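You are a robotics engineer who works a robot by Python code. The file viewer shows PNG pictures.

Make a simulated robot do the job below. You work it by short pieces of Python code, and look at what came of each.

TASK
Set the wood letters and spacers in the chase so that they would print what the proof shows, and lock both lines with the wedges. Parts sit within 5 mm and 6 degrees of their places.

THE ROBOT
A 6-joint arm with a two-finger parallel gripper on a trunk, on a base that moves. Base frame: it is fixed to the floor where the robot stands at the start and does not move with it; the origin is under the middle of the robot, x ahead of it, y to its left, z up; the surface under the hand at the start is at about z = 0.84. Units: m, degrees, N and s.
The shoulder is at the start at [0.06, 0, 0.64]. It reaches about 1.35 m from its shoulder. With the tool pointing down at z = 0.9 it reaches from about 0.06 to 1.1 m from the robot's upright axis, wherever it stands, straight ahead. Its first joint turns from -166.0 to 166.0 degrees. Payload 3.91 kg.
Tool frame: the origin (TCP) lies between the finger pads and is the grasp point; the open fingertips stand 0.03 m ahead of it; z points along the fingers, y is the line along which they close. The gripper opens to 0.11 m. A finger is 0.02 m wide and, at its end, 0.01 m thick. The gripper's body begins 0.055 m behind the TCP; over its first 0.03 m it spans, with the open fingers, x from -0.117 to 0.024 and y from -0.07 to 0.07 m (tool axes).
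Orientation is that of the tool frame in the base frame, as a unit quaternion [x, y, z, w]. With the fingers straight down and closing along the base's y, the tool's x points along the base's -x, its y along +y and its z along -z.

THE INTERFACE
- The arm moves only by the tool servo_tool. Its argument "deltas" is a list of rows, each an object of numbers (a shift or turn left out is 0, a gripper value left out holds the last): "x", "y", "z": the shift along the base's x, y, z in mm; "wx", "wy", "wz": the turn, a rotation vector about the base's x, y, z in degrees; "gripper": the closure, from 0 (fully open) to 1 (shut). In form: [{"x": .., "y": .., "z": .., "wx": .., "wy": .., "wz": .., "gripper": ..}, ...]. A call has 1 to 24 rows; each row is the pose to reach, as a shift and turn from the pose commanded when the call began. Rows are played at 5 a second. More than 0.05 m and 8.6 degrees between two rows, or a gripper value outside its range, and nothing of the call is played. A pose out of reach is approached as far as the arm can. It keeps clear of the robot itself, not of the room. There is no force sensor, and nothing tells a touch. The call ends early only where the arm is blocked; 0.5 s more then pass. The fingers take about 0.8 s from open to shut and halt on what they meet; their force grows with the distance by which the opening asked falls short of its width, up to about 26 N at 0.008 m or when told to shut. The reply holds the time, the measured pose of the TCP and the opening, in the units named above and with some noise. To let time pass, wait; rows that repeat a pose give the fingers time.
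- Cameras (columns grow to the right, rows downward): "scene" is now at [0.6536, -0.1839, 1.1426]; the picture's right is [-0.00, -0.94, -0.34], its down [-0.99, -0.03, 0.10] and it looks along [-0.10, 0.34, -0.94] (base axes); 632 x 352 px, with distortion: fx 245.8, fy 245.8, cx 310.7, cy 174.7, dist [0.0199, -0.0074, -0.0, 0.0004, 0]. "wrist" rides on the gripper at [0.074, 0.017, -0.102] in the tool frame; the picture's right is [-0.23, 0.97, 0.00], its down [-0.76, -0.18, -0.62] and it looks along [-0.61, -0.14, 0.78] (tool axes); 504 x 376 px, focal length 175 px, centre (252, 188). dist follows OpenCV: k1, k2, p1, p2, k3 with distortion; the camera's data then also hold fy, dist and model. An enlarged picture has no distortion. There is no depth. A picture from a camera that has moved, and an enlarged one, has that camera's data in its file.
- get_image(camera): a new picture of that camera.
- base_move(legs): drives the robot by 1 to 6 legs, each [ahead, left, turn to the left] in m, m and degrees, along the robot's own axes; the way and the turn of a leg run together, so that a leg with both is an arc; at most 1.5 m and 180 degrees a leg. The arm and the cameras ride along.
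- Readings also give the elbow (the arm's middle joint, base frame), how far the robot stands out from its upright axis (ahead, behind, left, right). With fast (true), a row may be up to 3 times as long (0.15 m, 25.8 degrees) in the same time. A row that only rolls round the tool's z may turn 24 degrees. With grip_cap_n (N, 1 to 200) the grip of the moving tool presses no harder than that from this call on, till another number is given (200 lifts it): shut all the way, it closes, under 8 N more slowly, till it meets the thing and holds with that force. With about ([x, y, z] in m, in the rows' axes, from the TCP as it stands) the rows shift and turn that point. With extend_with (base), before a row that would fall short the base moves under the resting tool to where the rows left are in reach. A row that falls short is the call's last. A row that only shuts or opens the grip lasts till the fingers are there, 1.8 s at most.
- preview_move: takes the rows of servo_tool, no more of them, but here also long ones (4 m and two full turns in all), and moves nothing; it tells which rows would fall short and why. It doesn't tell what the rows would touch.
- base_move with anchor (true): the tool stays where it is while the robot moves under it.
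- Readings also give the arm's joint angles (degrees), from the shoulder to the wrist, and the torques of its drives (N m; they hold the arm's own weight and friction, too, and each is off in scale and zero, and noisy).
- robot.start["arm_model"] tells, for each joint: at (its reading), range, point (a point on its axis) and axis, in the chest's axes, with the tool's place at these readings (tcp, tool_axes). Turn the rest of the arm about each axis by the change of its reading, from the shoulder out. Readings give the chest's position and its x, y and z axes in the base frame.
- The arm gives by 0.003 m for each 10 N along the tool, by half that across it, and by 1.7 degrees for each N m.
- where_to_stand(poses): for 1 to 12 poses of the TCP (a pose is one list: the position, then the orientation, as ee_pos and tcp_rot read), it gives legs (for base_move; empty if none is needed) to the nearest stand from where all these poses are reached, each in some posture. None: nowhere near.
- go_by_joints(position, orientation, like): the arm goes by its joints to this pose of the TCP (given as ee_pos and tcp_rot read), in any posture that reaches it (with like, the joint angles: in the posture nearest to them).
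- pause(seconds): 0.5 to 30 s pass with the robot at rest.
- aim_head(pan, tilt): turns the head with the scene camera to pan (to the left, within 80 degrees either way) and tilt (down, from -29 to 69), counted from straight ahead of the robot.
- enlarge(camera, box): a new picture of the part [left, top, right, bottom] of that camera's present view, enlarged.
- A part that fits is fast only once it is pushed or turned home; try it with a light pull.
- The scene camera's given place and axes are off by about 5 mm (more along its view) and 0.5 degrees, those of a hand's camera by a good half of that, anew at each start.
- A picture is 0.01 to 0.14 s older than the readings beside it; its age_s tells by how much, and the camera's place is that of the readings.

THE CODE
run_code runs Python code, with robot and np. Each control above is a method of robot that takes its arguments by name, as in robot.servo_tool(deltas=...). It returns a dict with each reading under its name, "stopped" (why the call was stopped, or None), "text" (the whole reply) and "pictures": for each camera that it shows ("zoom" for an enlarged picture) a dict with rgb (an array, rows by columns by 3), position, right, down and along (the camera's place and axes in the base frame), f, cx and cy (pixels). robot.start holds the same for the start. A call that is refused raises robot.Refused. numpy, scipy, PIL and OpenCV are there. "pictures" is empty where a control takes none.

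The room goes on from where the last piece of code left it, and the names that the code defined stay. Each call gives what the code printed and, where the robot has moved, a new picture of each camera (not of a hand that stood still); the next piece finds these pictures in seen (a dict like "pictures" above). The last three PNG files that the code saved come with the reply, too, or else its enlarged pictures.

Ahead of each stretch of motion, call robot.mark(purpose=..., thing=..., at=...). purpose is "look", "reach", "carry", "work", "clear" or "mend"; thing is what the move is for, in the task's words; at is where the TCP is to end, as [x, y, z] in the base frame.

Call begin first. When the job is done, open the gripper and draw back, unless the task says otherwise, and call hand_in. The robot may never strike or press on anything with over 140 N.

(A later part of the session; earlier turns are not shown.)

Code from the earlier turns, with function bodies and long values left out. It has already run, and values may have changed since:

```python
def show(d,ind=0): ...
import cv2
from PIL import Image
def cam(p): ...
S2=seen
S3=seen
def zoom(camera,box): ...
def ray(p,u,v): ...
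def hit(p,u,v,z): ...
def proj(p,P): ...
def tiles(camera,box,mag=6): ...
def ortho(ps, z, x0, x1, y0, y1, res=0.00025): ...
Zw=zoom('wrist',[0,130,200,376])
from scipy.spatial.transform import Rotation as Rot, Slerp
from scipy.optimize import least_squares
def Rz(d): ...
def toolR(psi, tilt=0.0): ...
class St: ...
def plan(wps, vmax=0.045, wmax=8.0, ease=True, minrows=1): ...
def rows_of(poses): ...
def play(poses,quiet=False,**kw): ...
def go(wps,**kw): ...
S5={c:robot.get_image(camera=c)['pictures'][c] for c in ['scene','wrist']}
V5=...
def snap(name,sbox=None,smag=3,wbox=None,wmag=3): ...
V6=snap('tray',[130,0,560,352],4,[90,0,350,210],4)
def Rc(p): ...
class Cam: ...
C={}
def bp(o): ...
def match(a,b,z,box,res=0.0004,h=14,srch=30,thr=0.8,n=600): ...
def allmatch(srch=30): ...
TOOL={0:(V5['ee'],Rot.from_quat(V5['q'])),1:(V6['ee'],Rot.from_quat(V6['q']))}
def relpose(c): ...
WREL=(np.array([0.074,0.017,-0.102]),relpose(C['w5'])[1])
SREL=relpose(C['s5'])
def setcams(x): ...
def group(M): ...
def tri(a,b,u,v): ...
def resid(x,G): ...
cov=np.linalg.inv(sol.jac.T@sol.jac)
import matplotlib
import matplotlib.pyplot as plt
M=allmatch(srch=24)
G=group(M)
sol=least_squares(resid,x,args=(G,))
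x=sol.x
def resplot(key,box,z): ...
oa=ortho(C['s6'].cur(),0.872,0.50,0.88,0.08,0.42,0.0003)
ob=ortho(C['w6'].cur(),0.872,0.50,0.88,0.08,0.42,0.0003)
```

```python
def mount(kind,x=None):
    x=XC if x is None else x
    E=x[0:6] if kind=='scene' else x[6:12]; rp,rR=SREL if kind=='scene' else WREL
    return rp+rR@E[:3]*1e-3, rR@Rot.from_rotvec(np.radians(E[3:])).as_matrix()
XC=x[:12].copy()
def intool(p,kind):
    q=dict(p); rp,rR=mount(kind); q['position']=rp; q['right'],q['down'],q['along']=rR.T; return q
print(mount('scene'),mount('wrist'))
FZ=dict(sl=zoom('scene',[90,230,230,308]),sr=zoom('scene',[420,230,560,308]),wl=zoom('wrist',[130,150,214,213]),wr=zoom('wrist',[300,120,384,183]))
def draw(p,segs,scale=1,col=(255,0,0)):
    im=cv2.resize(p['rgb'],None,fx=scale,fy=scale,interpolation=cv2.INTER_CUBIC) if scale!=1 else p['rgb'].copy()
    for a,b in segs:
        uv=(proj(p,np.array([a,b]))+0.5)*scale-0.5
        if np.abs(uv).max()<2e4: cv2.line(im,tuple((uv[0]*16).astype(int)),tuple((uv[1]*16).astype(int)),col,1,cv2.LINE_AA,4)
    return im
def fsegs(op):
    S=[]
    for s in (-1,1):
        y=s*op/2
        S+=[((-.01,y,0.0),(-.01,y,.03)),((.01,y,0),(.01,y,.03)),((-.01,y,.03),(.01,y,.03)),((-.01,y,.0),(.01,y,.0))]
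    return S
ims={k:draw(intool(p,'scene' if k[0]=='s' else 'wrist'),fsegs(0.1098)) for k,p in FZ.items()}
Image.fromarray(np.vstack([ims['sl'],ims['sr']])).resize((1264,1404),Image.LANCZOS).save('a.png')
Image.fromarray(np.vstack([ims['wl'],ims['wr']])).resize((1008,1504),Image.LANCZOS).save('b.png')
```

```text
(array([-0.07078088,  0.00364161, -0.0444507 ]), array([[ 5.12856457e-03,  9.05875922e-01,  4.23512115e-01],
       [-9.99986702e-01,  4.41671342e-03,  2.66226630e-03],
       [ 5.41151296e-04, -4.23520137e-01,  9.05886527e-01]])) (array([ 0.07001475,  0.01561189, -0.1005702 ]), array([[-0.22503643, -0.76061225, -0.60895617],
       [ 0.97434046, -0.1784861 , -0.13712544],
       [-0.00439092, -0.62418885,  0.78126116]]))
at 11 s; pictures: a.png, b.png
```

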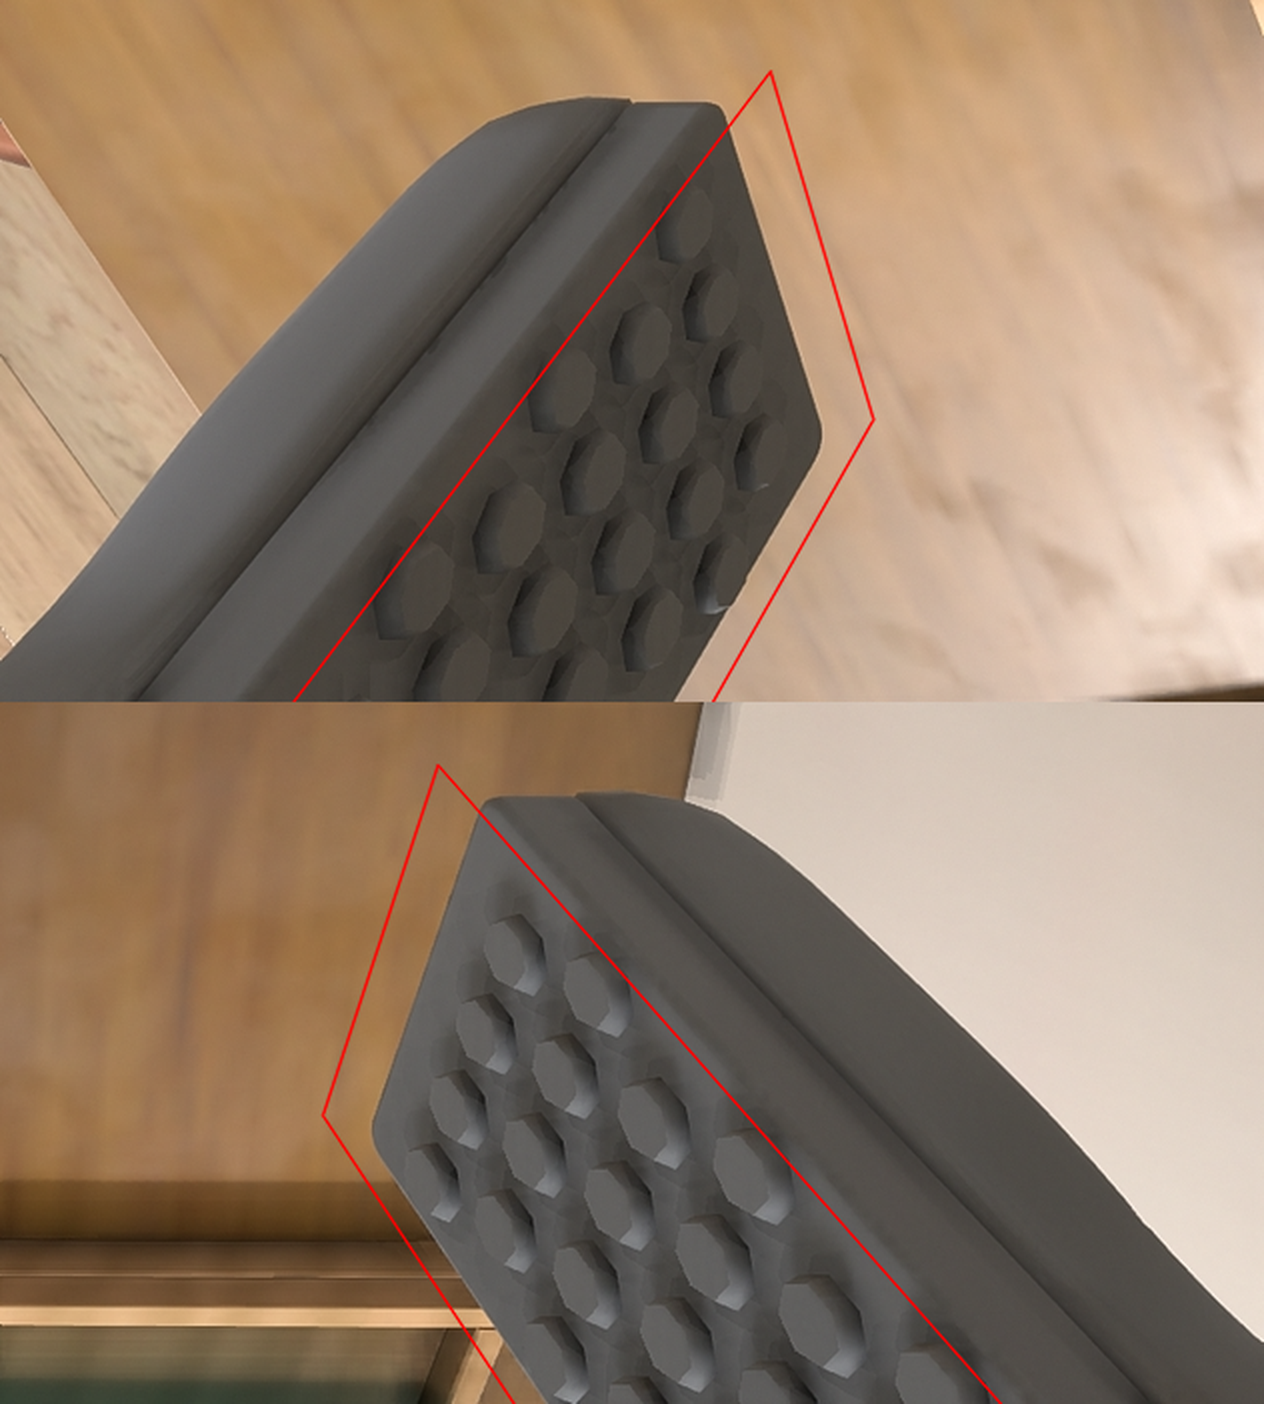

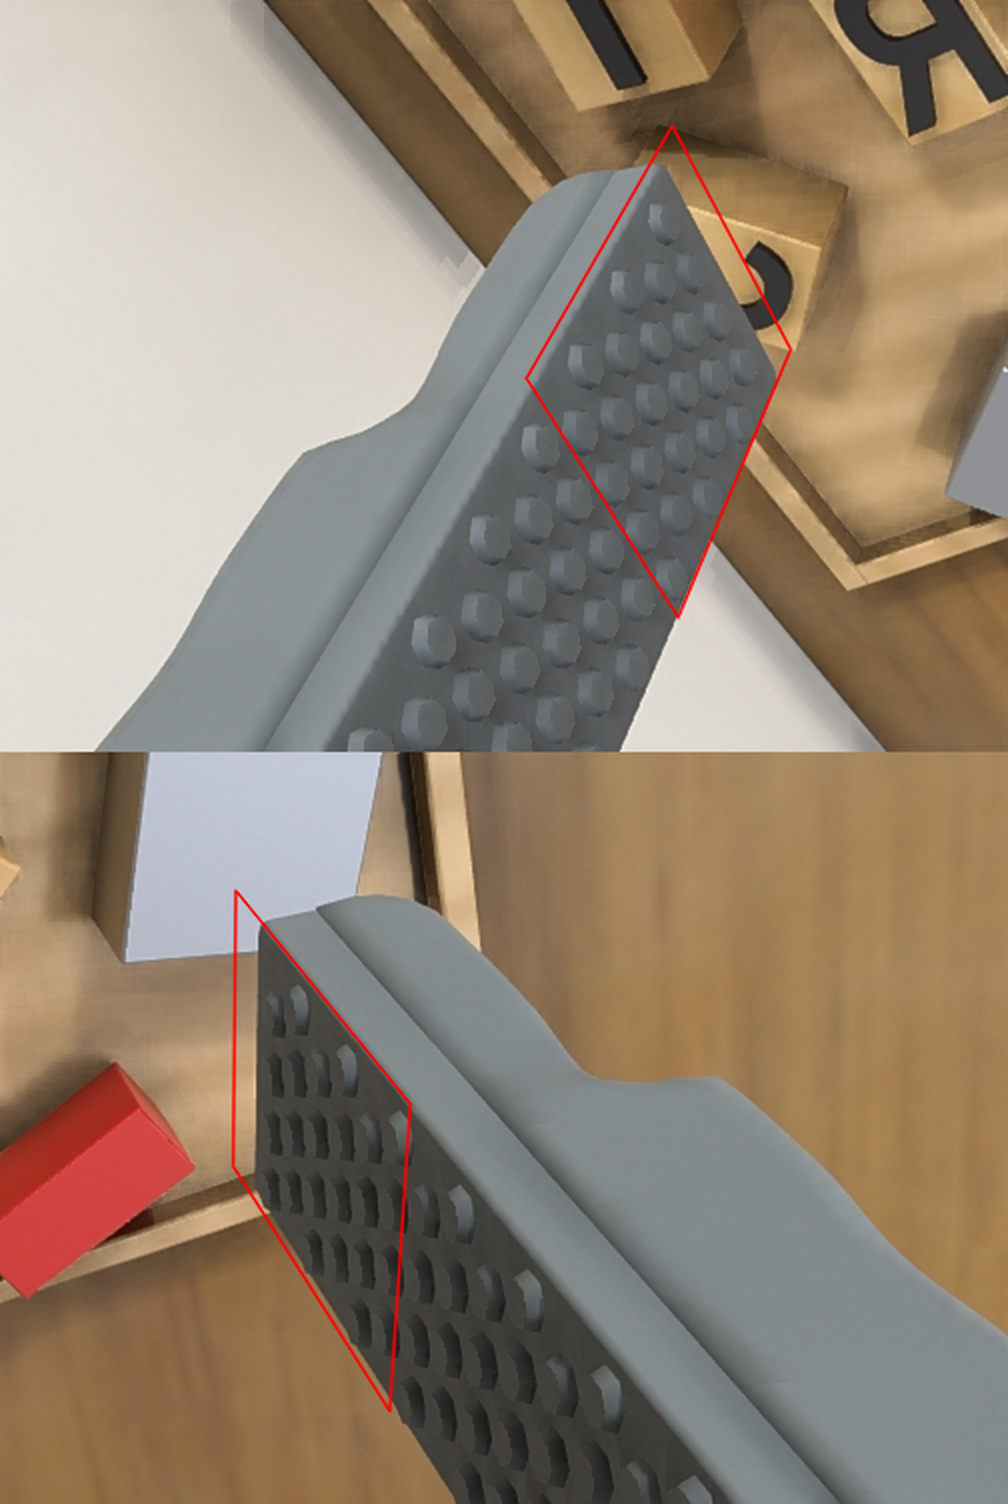

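```python
def trirays(rs):
    A=np.zeros((3,3)); b=np.zeros(3)
    for o,d in rs: Pm=np.eye(3)-np.outer(d,d); A+=Pm; b+=Pm@o
    P=np.linalg.solve(A,b); return P,[np.linalg.norm(np.cross(P-o,d))*1000 for o,d in rs]
h=lambda u,v:((u+.5)/2-.5,(v+.5)/2-.5)
TIP=[('sl',(722,102),'wr',(256,443)),('sl',(826,445),'wr',(260,169)),('sr',(485,96),'wl',(778,378)),('sr',(368,436),'wl',(662,163))]
for a,ua,b,ub in TIP:
    P,e=trirays([ray(intool(FZ[a],'scene'),*h(*ua)),ray(intool(FZ[b],'wrist'),*h(*ub))]); print((P*1000).round(2),np.round(e,2))
# finger profile: outer silhouette on the near side face (x=+0.01) from the wrist camera
def hitx(p,u,v,x):
    o,d=ray(p,u,v); return o+d*(x-o[0])/d[0]
for uv in [(318,908),(370,895),(420,907),(500,980),(585,1075),(650,1082),(720,1078),(800,1150),(900,1265),(1005,1345)]:
    print(uv,(hitx(intool(FZ['wr'],'wrist'),*h(uv[0],uv[1]-752),0.01)*1000).round(1))
```

```text
[-10.79  55.43  27.09] [0.17 0.17]
[ 8.8  55.63 27.45] [0.03 0.03]
[-10.53 -55.27  27.22] [0.15 0.15]
[  8.64 -55.38  27.41] [0.13 0.13]
(318, 908) [10.  58.4 25. ]
(370, 895) [10.  61.5 25.2]
(420, 907) [10.  63.4 22.2]
(500, 980) [10.  63.8 11.2]
(585, 1075) [10.  63.4 -0.7]
(650, 1082) [10.  65.7 -2.6]
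(720, 1078) [10.  68.6 -3.5]
(800, 1150) [ 10.   68.7 -11.2]
(900, 1265) [ 10.   67.8 -21.5]
(1005, 1345) [ 10.   68.4 -28.1]
at 11 s; pictures: none, as the robot has not moved
```

```python
a=zoom('scene',[435,165,540,224]); b=zoom('wrist',[85,55,169,118]); c=zoom('wrist',[265,120,349,183]); d=zoom('scene',[165,0,270,58])
WZ=[a,b,c,d]
def pad(im,H,W):
    o=np.zeros((H,W,3),np.uint8); o[:im.shape[0],:im.shape[1]]=im; return o
Image.fromarray(np.vstack([np.hstack([pad(a['rgb'],376,632),b['rgb']]),np.hstack([pad(d['rgb'],376,632),c['rgb']])])).resize((1704,1128),Image.LANCZOS).save('a.png')
# wedge in the oblique view
ims=[]
for P in [(0.845,0.19,0.86),(0.58,0.38,0.86)]:
    best=None
    for p in C['s3'].cur():
        uv=proj(p,np.array(P))[0]; m=min(uv[0],631-uv[0],uv[1],350-uv[1])
        if best is None or m>best[0]: best=(m,p,uv)
    m,p,uv=best; print(m,uv)
    ims.append(cv2.warpAffine(p['rgb'],np.array([[4,0,400-4*uv[0]],[0,4,400-4*uv[1]]],float),(800,800),flags=cv2.INTER_CUBIC))
Image.fromarray(np.hstack(ims)).save('b.png')
```

```text
145.5695590530255 [428.07399716 145.56955905]
119.70385906824504 [119.70385907 146.30419663]
at 11 s; pictures: a.png, b.png
```

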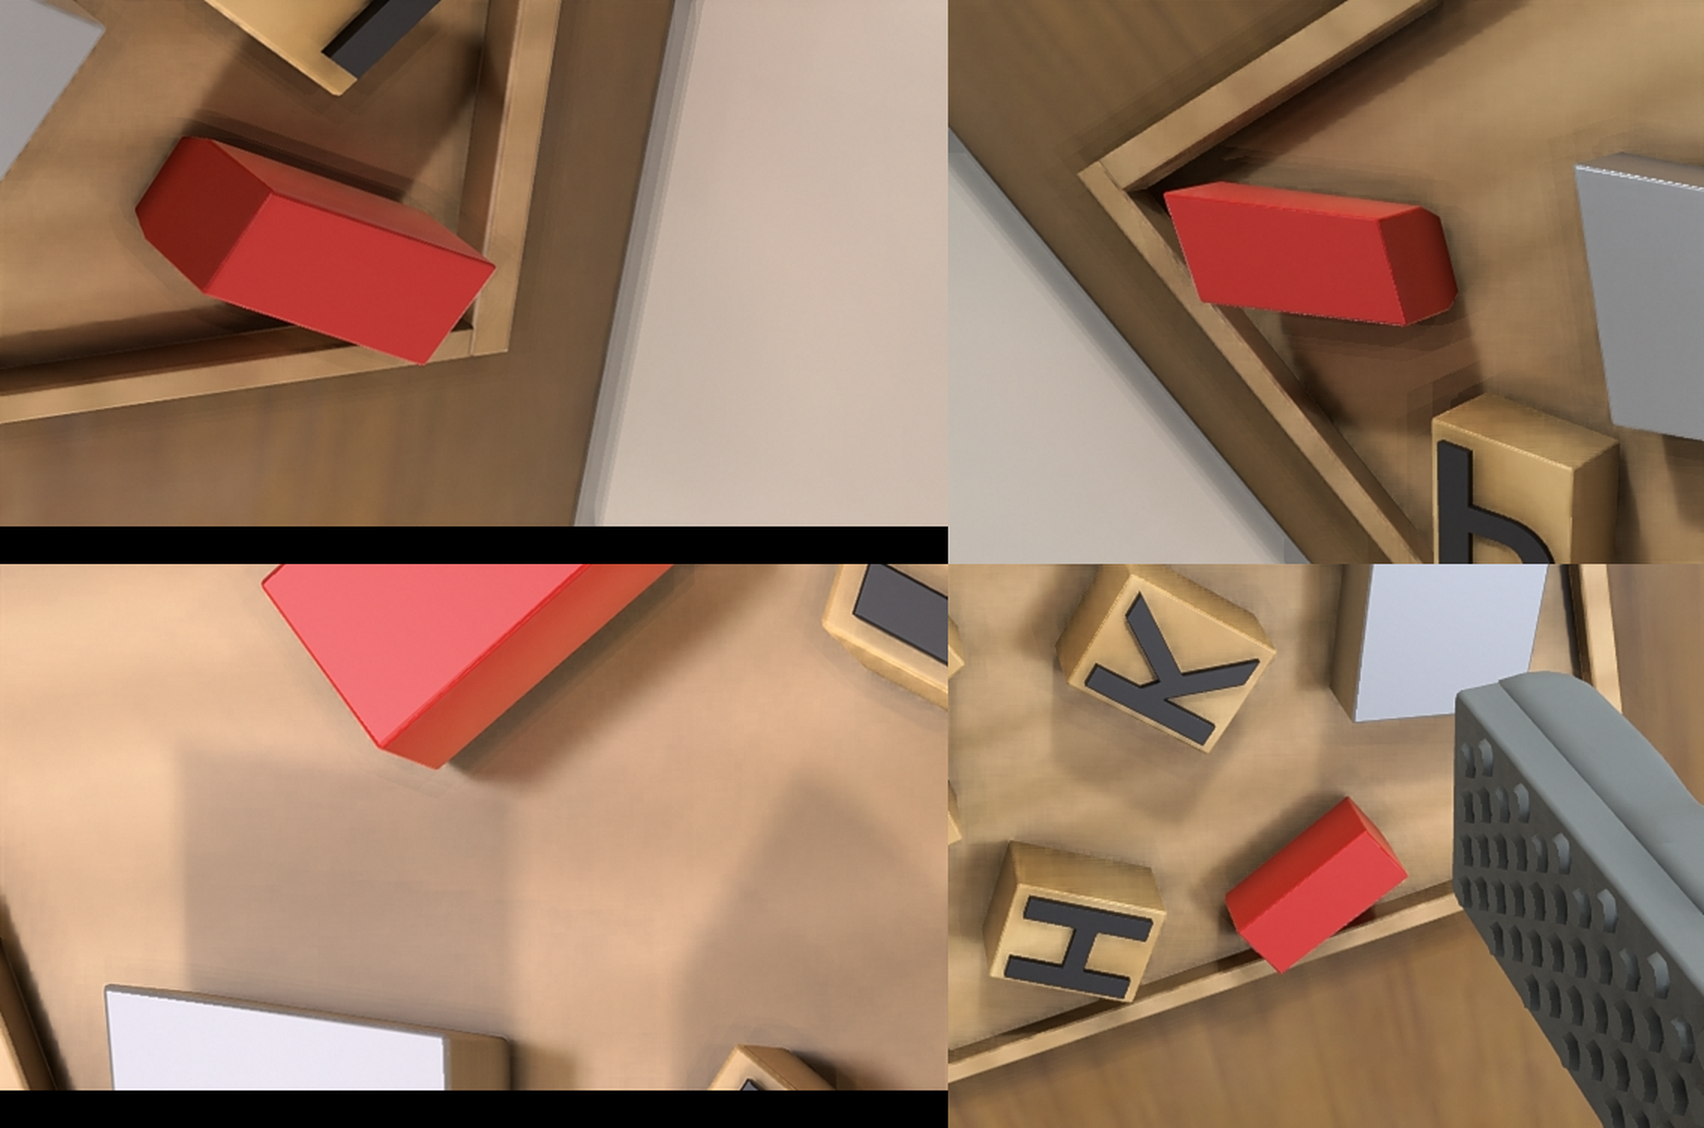

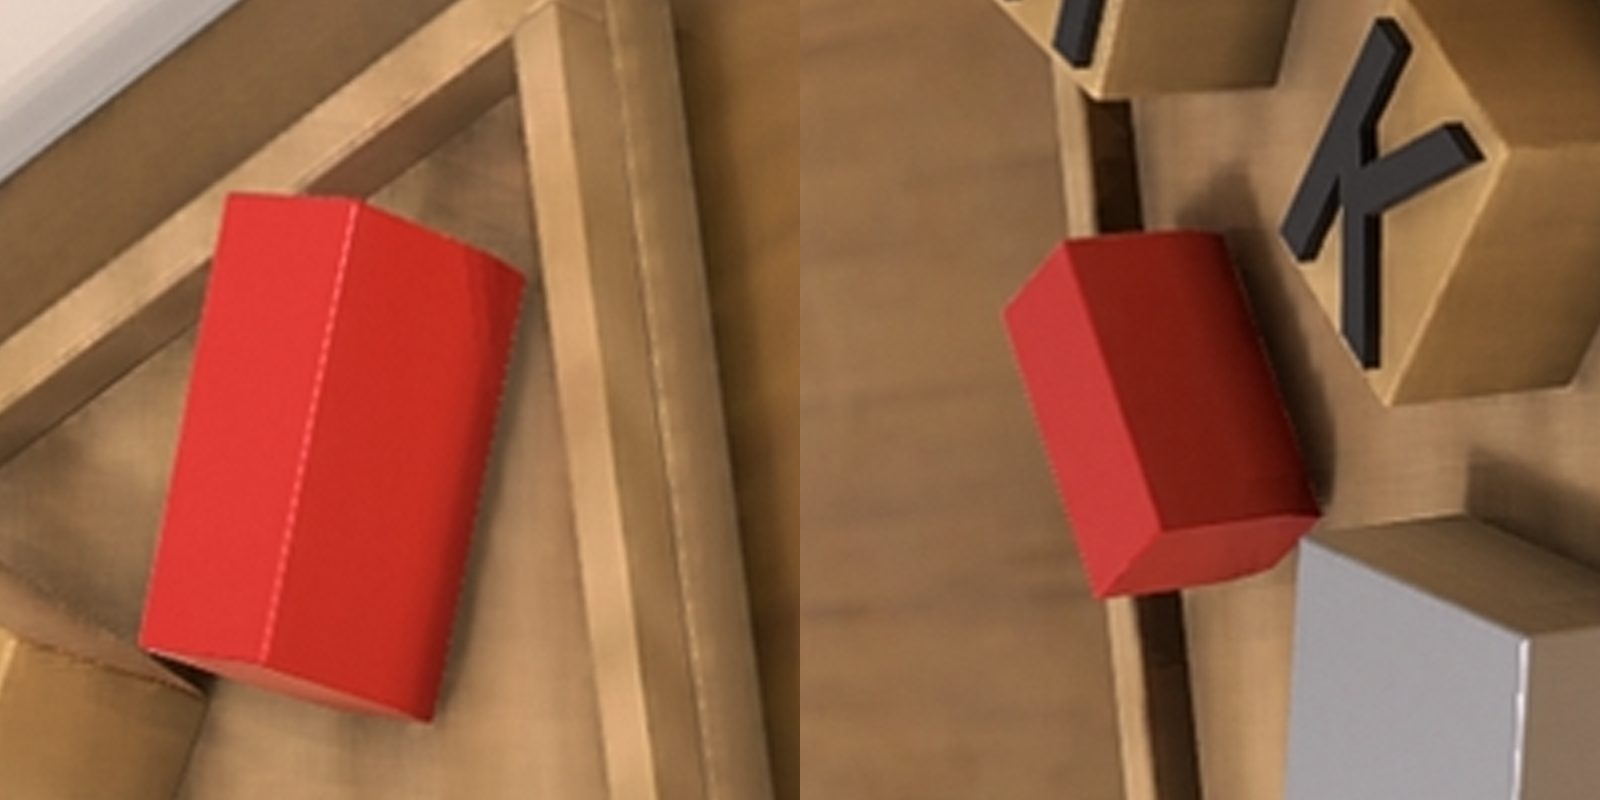

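```python
from scipy.ndimage import map_coordinates, gaussian_filter
init={'C':[(183,152),(247,203),(180,292),(118,242)],'T1':[(296,194),(408,194),(408,273),(296,273)],'P':[(566,99),(655,163),(610,226),(520,163)],
'wedge1':[(736,72),(784,88),(748,192),(701,176)],'wide2':[(626,262),(746,312),(703,414),(584,364)],'T2':[(479,300),(556,381),(498,435),(421,354)],
'R':[(236,360),(345,342),(358,420),(249,438)],'U':[(305,484),(411,520),(384,596),(279,560)],'E':[(470,493),(581,476),(593,554),(482,571)],
'N1':[(102,546),(209,513),(235,593),(128,625)],'I1':[(541,648),(648,610),(663,651),(556,689)],'D':[(745,587),(848,542),(878,615),(776,660)],
'I2':[(199,651),(243,643),(268,752),(224,761)],'O':[(293,686),(363,650),(416,748),(347,783)],'W':[(550,761),(640,704),(698,796),(610,853)],
'A':[(738,795),(849,782),(860,862),(750,876)],'H1':[(112,758),(182,796),(136,894),(65,857)],'K':[(324,842),(386,897),(311,981),(250,927)],
'H2':[(473,1024),(537,968),(610,1050),(556,1097)],'narrow1':[(632,992),(673,972),(724,1069),(684,1089)],'wide1':[(249,1029),(378,1046),(364,1156),(235,1139)],
'N2':[(855,912),(921,960),(866,1045),(797,1003)],'wedge2':[(65,968),(110,942),(170,1038),(125,1062)],'narrow2':[(-5,290),(80,360),(55,393),(-30,325)]}
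upg={'C':-35,'T1':-90,'P':55,'wedge1':-19,'wide2':-23,'T2':44,'R':-81,'U':71,'E':-81,'N1':107,'I1':110,'D':-66,'I2':13,'O':28,'W':-148,'A':-83,'H1':-25,'K':-42,'H2':42,'narrow1':28,'wide1':-7,'N2':-33,'wedge2':32,'narrow2':50}
PC={}
for k,c in init.items():
    c=np.array([(0.88-v*3e-4,0.42-u*3e-4) for u,v in c]); m=c.mean(0); t=np.radians(upg[k]); a=np.array([np.cos(t),np.sin(t)]); b=np.array([-a[1],a[0]])
    PC[k]=dict(x=m[0],y=m[1],th=float(upg[k]),d=2*np.abs((c-m)@a).mean(),w=2*np.abs((c-m)@b).mean(),z=0.872)
def corners(q,z=None):
    t=np.radians(q['th']); a=np.array([np.cos(t),np.sin(t),0]); b=np.array([-a[1],a[0],0]); m=np.array([q['x'],q['y'],q['z'] if z is None else z])
    return np.array([m+sa*a*q['d']/2+sb*b*q['w']/2 for sa,sb in [(1,1),(1,-1),(-1,-1),(-1,1)]])
def sample(ps,P):
    sh=P.shape[:-1]; P=P.reshape(-1,3); out=np.full((len(P),3),np.nan); best=np.zeros(len(P))
    for p in ps:
        uv=proj(p,P); H,W=p['rgb'].shape[:2]
        m=np.minimum(np.minimum(uv[:,0],W-1-uv[:,0]),np.minimum(uv[:,1],H-1-uv[:,1])); k=(m>best)&((P-p['position'])@p['along']>0)
        if k.any():
            out[k]=np.stack([map_coordinates(p['rgb'][...,c].astype(float),[uv[k,1],uv[k,0]],order=1) for c in range(3)],1); best[k]=m[k]
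    return out.reshape(sh+(3,))
def crop(ps,q,half=0.025,res=0.0002,z=None):
    t=np.radians(q['th']); a=np.array([np.cos(t),np.sin(t),0]); b=np.array([-a[1],a[0],0]); m=np.array([q['x'],q['y'],q['z'] if z is None else z])
    g=np.arange(half,-half-1e-9,-res); P=m+g[:,None,None]*a+g[None,:,None]*b
    return np.nan_to_num(sample(ps,P)).astype(np.uint8)
def cropbox(ps,q,half=0.025,res=0.0002,name=''):
    im=crop(ps,q,half,res); c=half/res
    for sa in (-1,1):
        for sb in (-1,1):
            u=c+sb*q['w']/2/res; v=c+sa*q['d']/2/res
            cv2.line(im,(int(u*16),int(v*16)),(int((u+sb*12)*16),int(v*16)),(0,255,0),1,cv2.LINE_AA,4); cv2.line(im,(int(u*16),int(v*16)),(int(u*16),int((v+sa*12)*16)),(0,255,0),1,cv2.LINE_AA,4)
    cv2.putText(im,name,(2,14),0,0.5,(0,255,255),1); return im
def sheet(ims,n=6):
    while len(ims)%n: ims=ims+[ims[0]*0]
    return np.vstack([np.hstack(ims[i:i+n]) for i in range(0,len(ims),n)])
for c,f in [('s6','a.png'),('w6','b.png')]:
    ps=C[c].cur(); Image.fromarray(sheet([cropbox(ps,q,name=k) for k,q in PC.items()])).save(f)
```

```text
at 11 s; pictures: a.png, b.png
```

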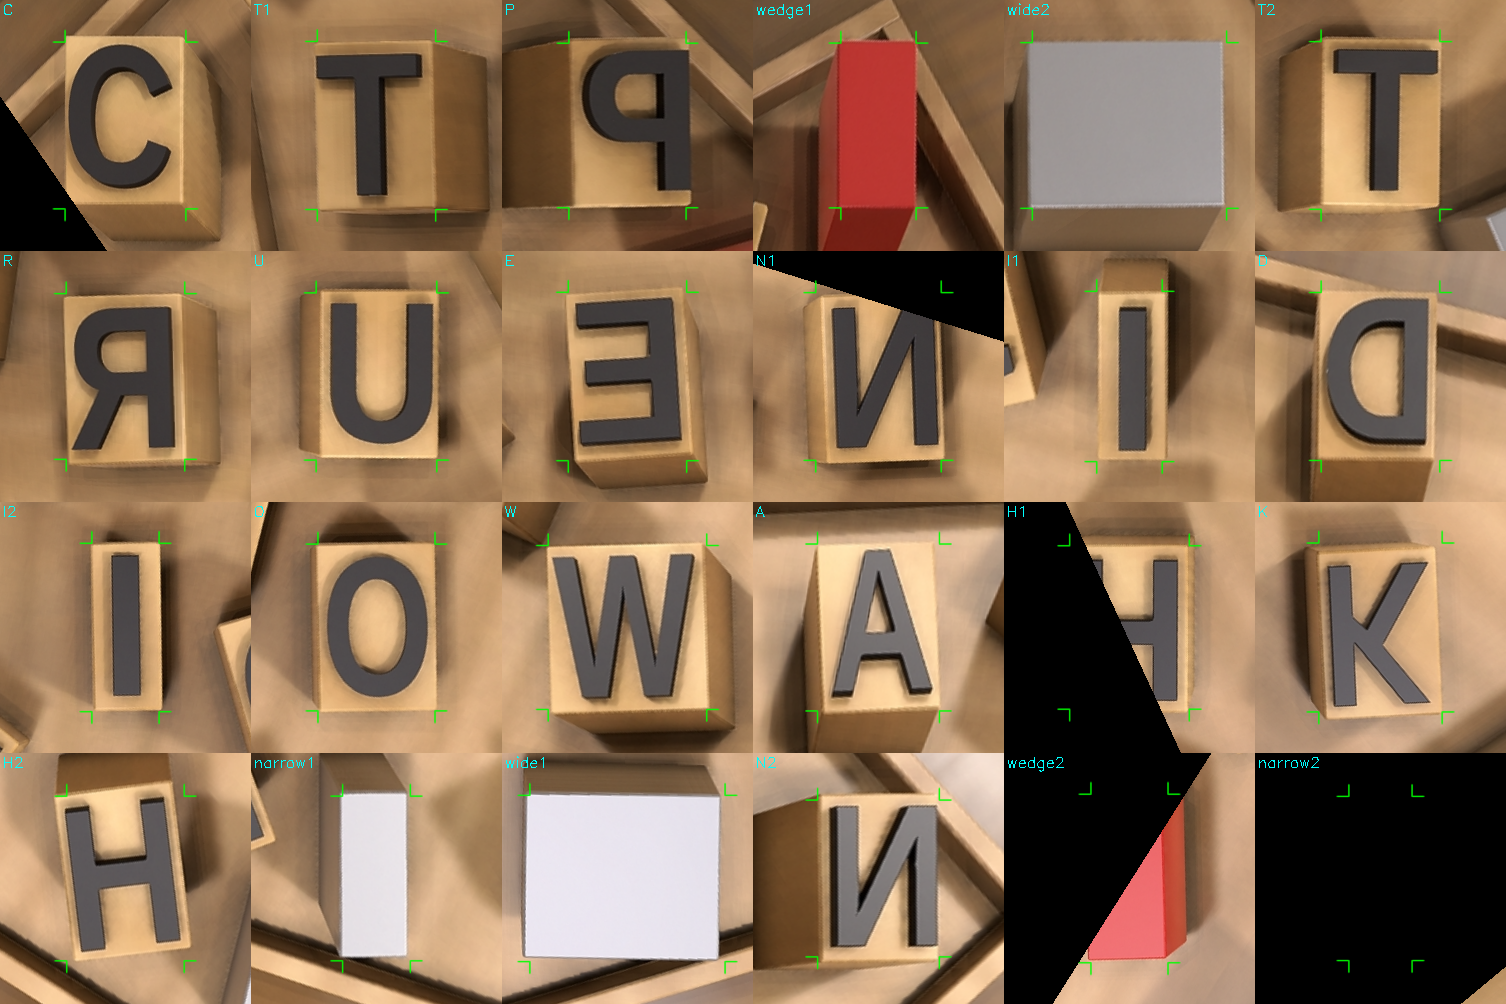

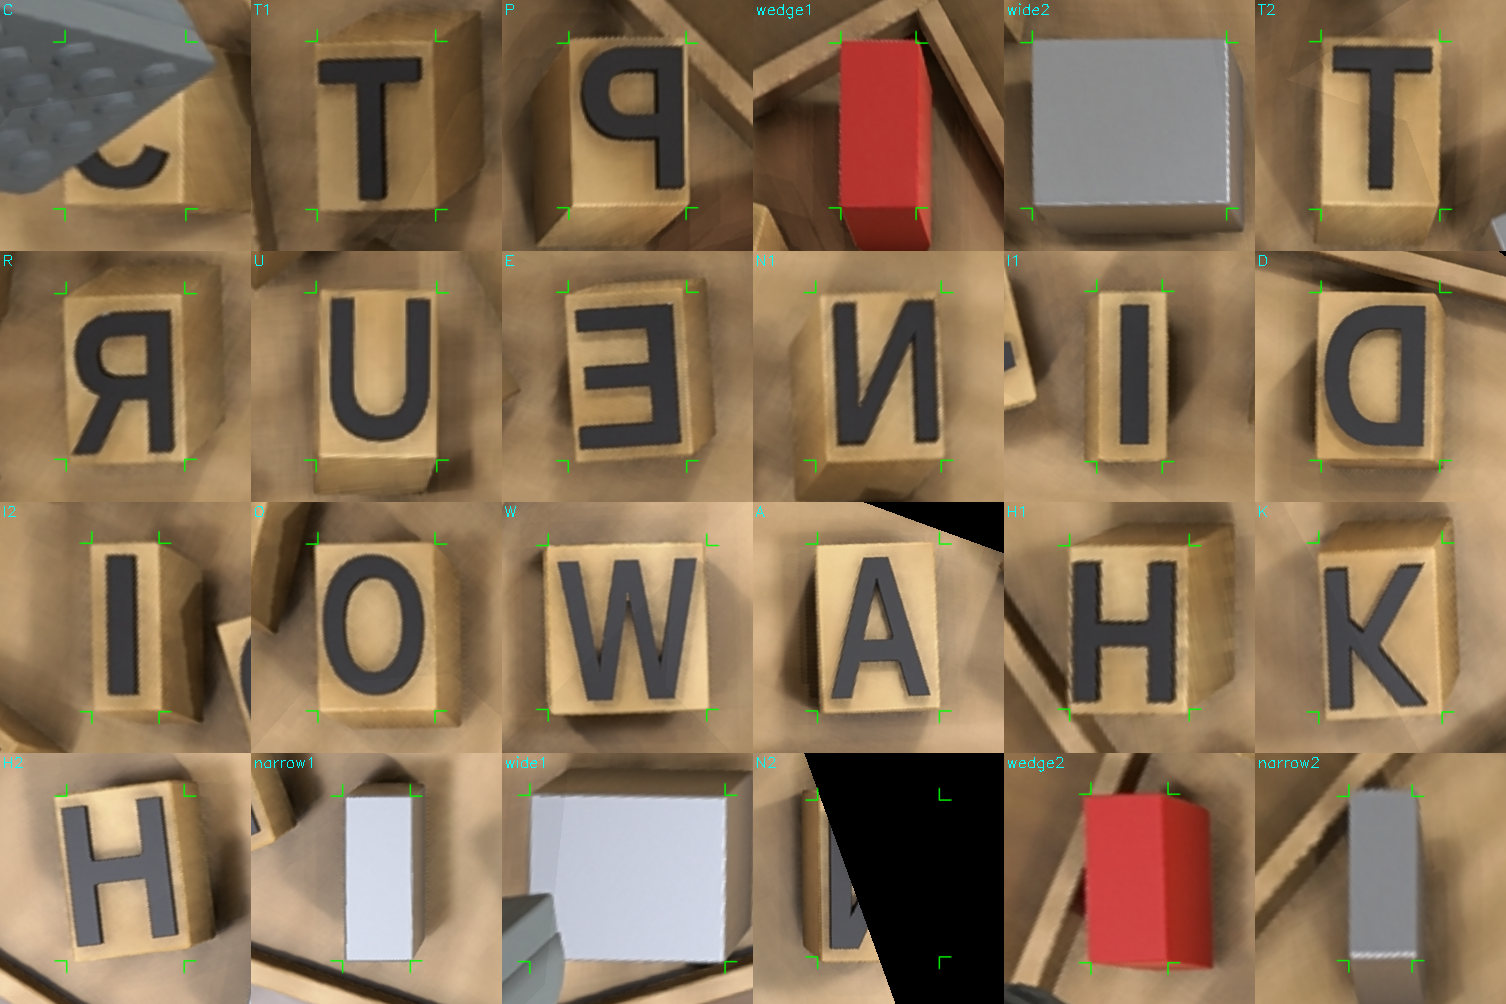

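```python
PC['C']['th']=145; PC['K']['th']=139.5; PC['H2']['th']=49; PC['E']['th']=-79; PC['N1']['th']=107.5
def edgeobs(cam_,A,B,nrm,srch=0.001,n=12,trim=0.12,noglyph=True,sign=0,mingrad=4,ps=None,step=0.00005,sig=0.00018):
    ps=ps or cam_.cur(); t=np.linspace(trim,1-trim,n); s=np.arange(-srch-4*sig,srch+4*sig+1e-9,step)
    dirv=(B-A); dt=np.linspace(-.4,.4,5)*(1-2*trim)/n
    P=A+(t[:,None,None,None]+dt[None,:,None,None])*dirv+s[None,None,:,None]*nrm
    I=sample(ps,P).mean(1); out=[]
    for i in range(n):
        if np.isnan(I[i]).any(): continue
        g=gaussian_filter(I[i],(sig/step,0),order=(1,0),mode='nearest')*(0.00045/step)
        m=np.linalg.norm(g,axis=1) if sign==0 else sign*g.sum(1)/1.732
        m[np.abs(s)>srch]=0; j=m.argmax()
        if m[j]<mingrad or abs(s[j])>srch-1.5*step: continue
        if noglyph:
            seg=I[i][max(0,j-10):j+11]
            if ((seg.max(1)<115)&(seg[:,0]-seg[:,2]<22)).any(): continue
        out.append(A+t[i]*dirv+s[j]*nrm)
    return np.array(out).reshape(-1,3)
def rayline(o,Pts,A,B):
    d=Pts-o; n=np.cross(d,B-A); return (n@(A-o))/np.linalg.norm(n,axis=1)
def fitpiece(q,cams,free=('x','y','th','w','d','z'),srch=0.0012,it=3,noglyph=True):
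    q=dict(q); sc=dict(x=1e-3,y=1e-3,th=1,w=1e-3,d=1e-3,z=1e-3); q0=dict(q)
    for _ in range(it):
        cs=corners(q); obs=[]
        for c in cams:
            ps=c.cur()
            for i in range(4):
                A,B=cs[i],cs[(i+1)%4]; nn=np.cross(B-A,[0,0,1.]); nn/=np.linalg.norm(nn)
                Pn=edgeobs(c,A,B,nn,srch,ps=ps,noglyph=noglyph)
                if len(Pn): obs.append((c.p,Pn,i))
        def f(v):
            qq=dict(q0); qq.update({k:q0[k]+vi*sc[k] for k,vi in zip(free,v)}); cs=corners(qq)
            return np.r_[np.hstack([rayline(o,Pn,cs[i],cs[(i+1)%4])*1000 for o,Pn,i in obs]),v*0.03]
        s=least_squares(f,np.array([(q[k]-q0[k])/sc[k] for k in free]),loss='cauchy',f_scale=0.12)
        q.update({k:q0[k]+vi*sc[k] for k,vi in zip(free,s.x)}); srch=max(0.0006,srch*0.7)
    q['n']=len(s.fun); q['rms']=float(np.median(np.abs(s.fun))); return q
def pr(k,q): print('%-8s x %.4f y %.4f th %7.2f w %.2f d %.2f z %.4f n %d med %.2f'%(k,q['x'],q['y'],q['th'],q['w']*1e3,q['d']*1e3,q['z'],q.get('n',0),q.get('rms',0)))
PF={}
for k,q in PC.items():
    PF[k]=fitpiece(q,[C['s6'],C['w6'],C['s3']]); pr(k,PF[k])
```

```text
C        x 0.8146 y 0.3650 th  144.91 w 23.69 d 33.71 z 0.8716 n 108 med 0.05
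T1       x 0.8107 y 0.3149 th  -88.70 w 23.66 d 33.87 z 0.8711 n 138 med 0.04
P        x 0.8316 y 0.2443 th   55.88 w 21.69 d 34.06 z 0.8715 n 109 med 0.07
wedge1   x 0.8410 y 0.1971 th  -19.34 w 15.49 d 33.45 z 0.8716 n 112 med 0.07
wide2    x 0.7804 y 0.2200 th  -22.36 w 39.42 d 33.53 z 0.8695 n 126 med 0.08
T2       x 0.7706 y 0.2739 th   43.20 w 23.66 d 33.70 z 0.8713 n 136 med 0.09
R        x 0.7630 y 0.3313 th  -79.25 w 23.61 d 33.34 z 0.8721 n 144 med 0.05
U        x 0.7187 y 0.3170 th   70.75 w 23.36 d 33.81 z 0.8714 n 138 med 0.04
E        x 0.7228 y 0.2601 th  -77.51 w 23.63 d 33.93 z 0.8713 n 128 med 0.08
N1       x 0.7101 y 0.3697 th  109.06 w 23.71 d 33.91 z 0.8715 n 109 med 0.04
I1       x 0.6859 y 0.2396 th  109.89 w 13.74 d 33.82 z 0.8712 n 142 med 0.08
D        x 0.7007 y 0.1764 th  -67.02 w 23.84 d 33.39 z 0.8710 n 115 med 0.09
I2       x 0.6697 y 0.3498 th   13.88 w 13.95 d 33.50 z 0.8716 n 133 med 0.06
O        x 0.6652 y 0.3135 th   28.94 w 23.46 d 33.72 z 0.8715 n 135 med 0.07
W        x 0.6465 y 0.2325 th -146.35 w 31.60 d 33.35 z 0.8713 n 138 med 0.08
A        x 0.6314 y 0.1800 th  -80.70 w 23.34 d 33.39 z 0.8719 n 125 med 0.06
H1       x 0.6318 y 0.3836 th  -24.97 w 24.19 d 33.64 z 0.8713 n 103 med 0.05
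K        x 0.6054 y 0.3255 th  140.84 w 23.28 d 33.34 z 0.8713 n 121 med 0.07
H2       x 0.5699 y 0.2578 th   49.31 w 23.51 d 33.01 z 0.8709 n 108 med 0.09
narrow1  x 0.5704 y 0.2162 th   28.42 w 13.13 d 32.74 z 0.8697 n 95 med 0.04
wide1    x 0.5515 y 0.3290 th   -7.74 w 38.90 d 33.06 z 0.8694 n 125 med 0.07
N2       x 0.5848 y 0.1622 th  -32.01 w 23.80 d 30.39 z 0.8712 n 82 med 0.04
wedge2   x 0.5783 y 0.3865 th   33.69 w 15.67 d 33.62 z 0.8702 n 115 med 0.07
narrow2  x 0.7788 y 0.4136 th   50.78 w 13.74 d 32.79 z 0.8704 n 48 med 0.04
at 11 s; pictures: none, as the robot has not moved
```

```python
for k in PF:
    q=dict(PF[k]); q['d']=0.0337 if k[0].isupper() else 0.0334
    q['w']={'I':0.0137,'W':0.0317,'wid':0.0394,'nar':0.0134,'wed':0.0156}.get(k[:3] if k[0].islower() else k[0],0.0237)
    q['z']=0.8714 if k[0].isupper() else (0.8712 if k[:3]=='wed' else 0.8696)
    if k in('N2','P'): q['x'],q['y']=PC[k]['x'],PC[k]['y']
    PF[k]=fitpiece(q,[C['s6'],C['w6'],C['s3']],free=('x','y','th'),srch=0.001)
ps=C['s6'].cur(); pw=C['w6'].cur()
Image.fromarray(sheet([cropbox(pw if k in('H1','N1','wedge2','narrow2') else ps,q,name=k) for k,q in PF.items()])).save('a.png')
ims=[]
for c in ['s4','w5']:
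    ps=C[c].cur()
    ims.append(np.hstack([crop(ps,dict(x=0.535,y=-0.065,th=9.3,z=0.858),0.068,0.0002),crop(ps,dict(x=0.57,y=-0.28,th=9.3,z=0.858),0.068,0.0002)]))
Image.fromarray(np.vstack(ims)).save('b.png')
```

```text
at 11 s; pictures: a.png, b.png
```

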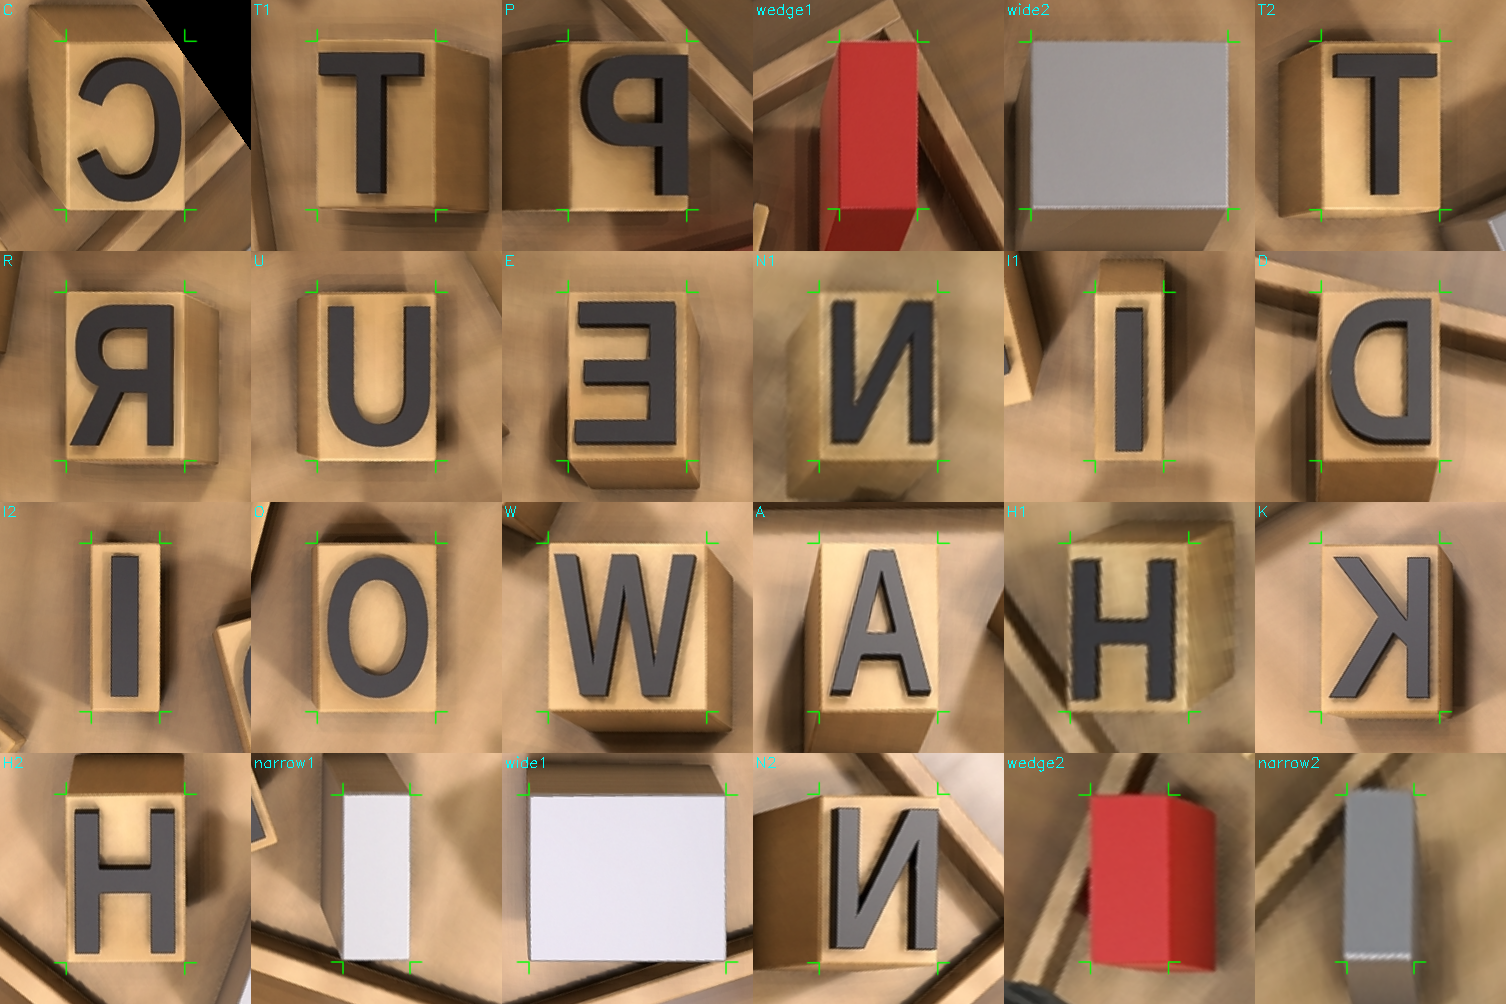

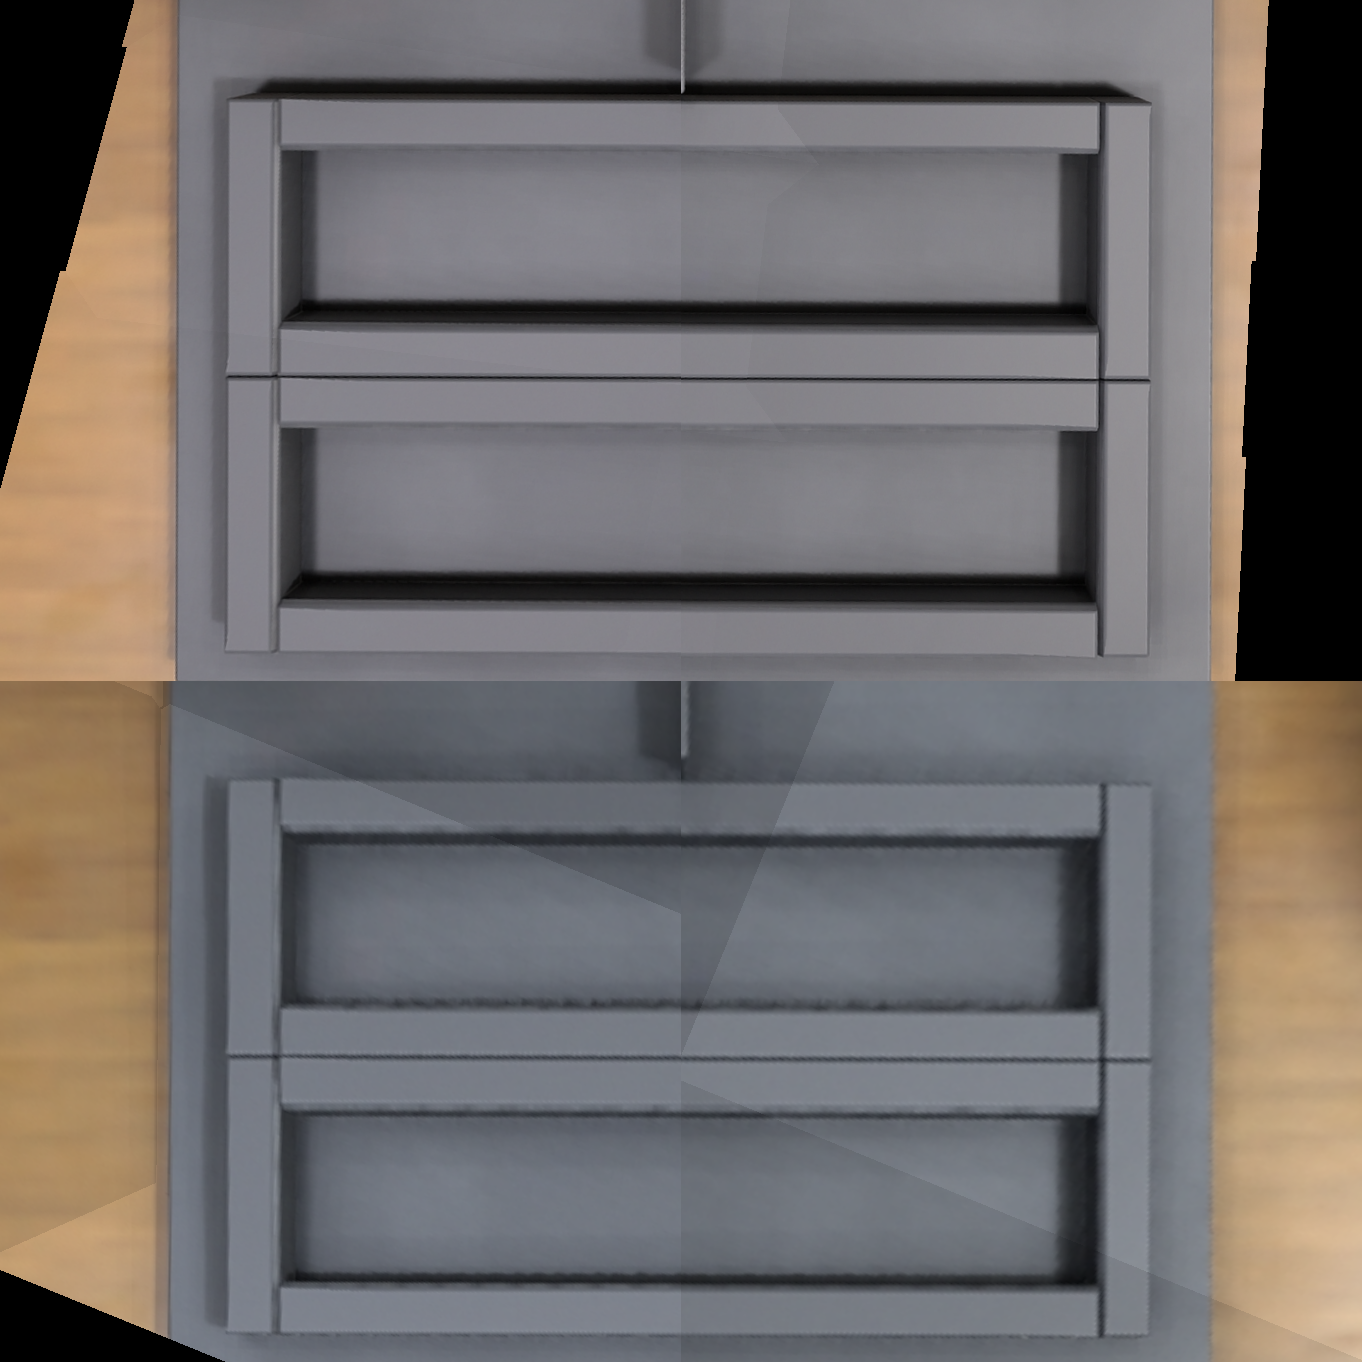

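```python
C['s2']=Cam('s2',[S2['scene']],'scene',0); C['wz']=Cam('wz',[Zw],'wrist',0)
C['s6f']=Cam('s6f',[V6['scene']],'scene',1); C['w6f']=Cam('w6f',[V6['wrist']],'wrist',1); C['s3f']=Cam('s3f',[S3['scene']],'scene',0); C['w5f']=Cam('w5f',[S5['wrist']],'wrist',0)
s6z=Cam('s6z',tiles('scene',[440,150,632,352],3),'scene',1); C['s6z']=s6z
setcams(x)
# table's far edge, z=0.84
def edge_line(c,A,B,srch=0.012):
    A=np.array(A);B=np.array(B); nn=np.cross(B-A,[0,0,1.]); nn/=np.linalg.norm(nn)
    return edgeobs(c,A,B,nn,srch,n=10,trim=0.02,noglyph=False,step=0.0002,sig=0.0008,mingrad=1)
nW=np.array([np.cos(np.radians(9)),np.sin(np.radians(9)),0]); tW=np.array([-nW[1],nW[0],0])
for c,a,b in [('s6',0.0,0.24),('w6',-0.04,0.15),('s3f',0.0,0.6),('s2',-0.5,-0.25)]:
    Pn=edge_line(C[c],0.921*nW+a*tW+[0,0,.84],0.921*nW+b*tW+[0,0,.84]); print(c,np.c_[Pn@tW,Pn@nW].round(4).tolist())
def wallview(c,off,t0,t1,z0,z1,res=0.002):
    t=np.arange(t1,t0,-res); z=np.arange(z1,z0,-res)
    P=off*nW+t[None,:,None]*tW+z[:,None,None]*np.array([0,0,1.])
    return np.nan_to_num(sample(C[c].cur(),P)).astype(np.uint8)
Image.fromarray(np.vstack([wallview(c,0.93,-3.0,-0.5,0.0,1.1,0.002) for c in ['s2','wz','s6z']])).save('a.png')
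```

```text
s6 [[0.0048, 0.9208], [0.0304, 0.9208], [0.056, 0.921], [0.0816, 0.921], [0.1072, 0.9212], [0.1328, 0.9212], [0.1584, 0.9212], [0.184, 0.9214], [0.2096, 0.9214], [0.2352, 0.9216]]
w6 [[0.0651, 0.9206], [0.0854, 0.9206], [0.1057, 0.9206], [0.1259, 0.9208], [0.1462, 0.9208]]
s3f [[0.012, 0.9218], [0.076, 0.922], [0.14, 0.9226], [0.204, 0.9226], [0.268, 0.923], [0.332, 0.9234], [0.396, 0.9236], [0.46, 0.924], [0.524, 0.925], [0.588, 0.9246]]
s2 [[-0.495, 0.9194], [-0.4683, 0.9192], [-0.4417, 0.9194], [-0.415, 0.9194], [-0.3883, 0.9196], [-0.3617, 0.9196], [-0.335, 0.9196], [-0.3083, 0.9198], [-0.2817, 0.9198], [-0.255, 0.92]]
at 11 s; pictures: a.png
```

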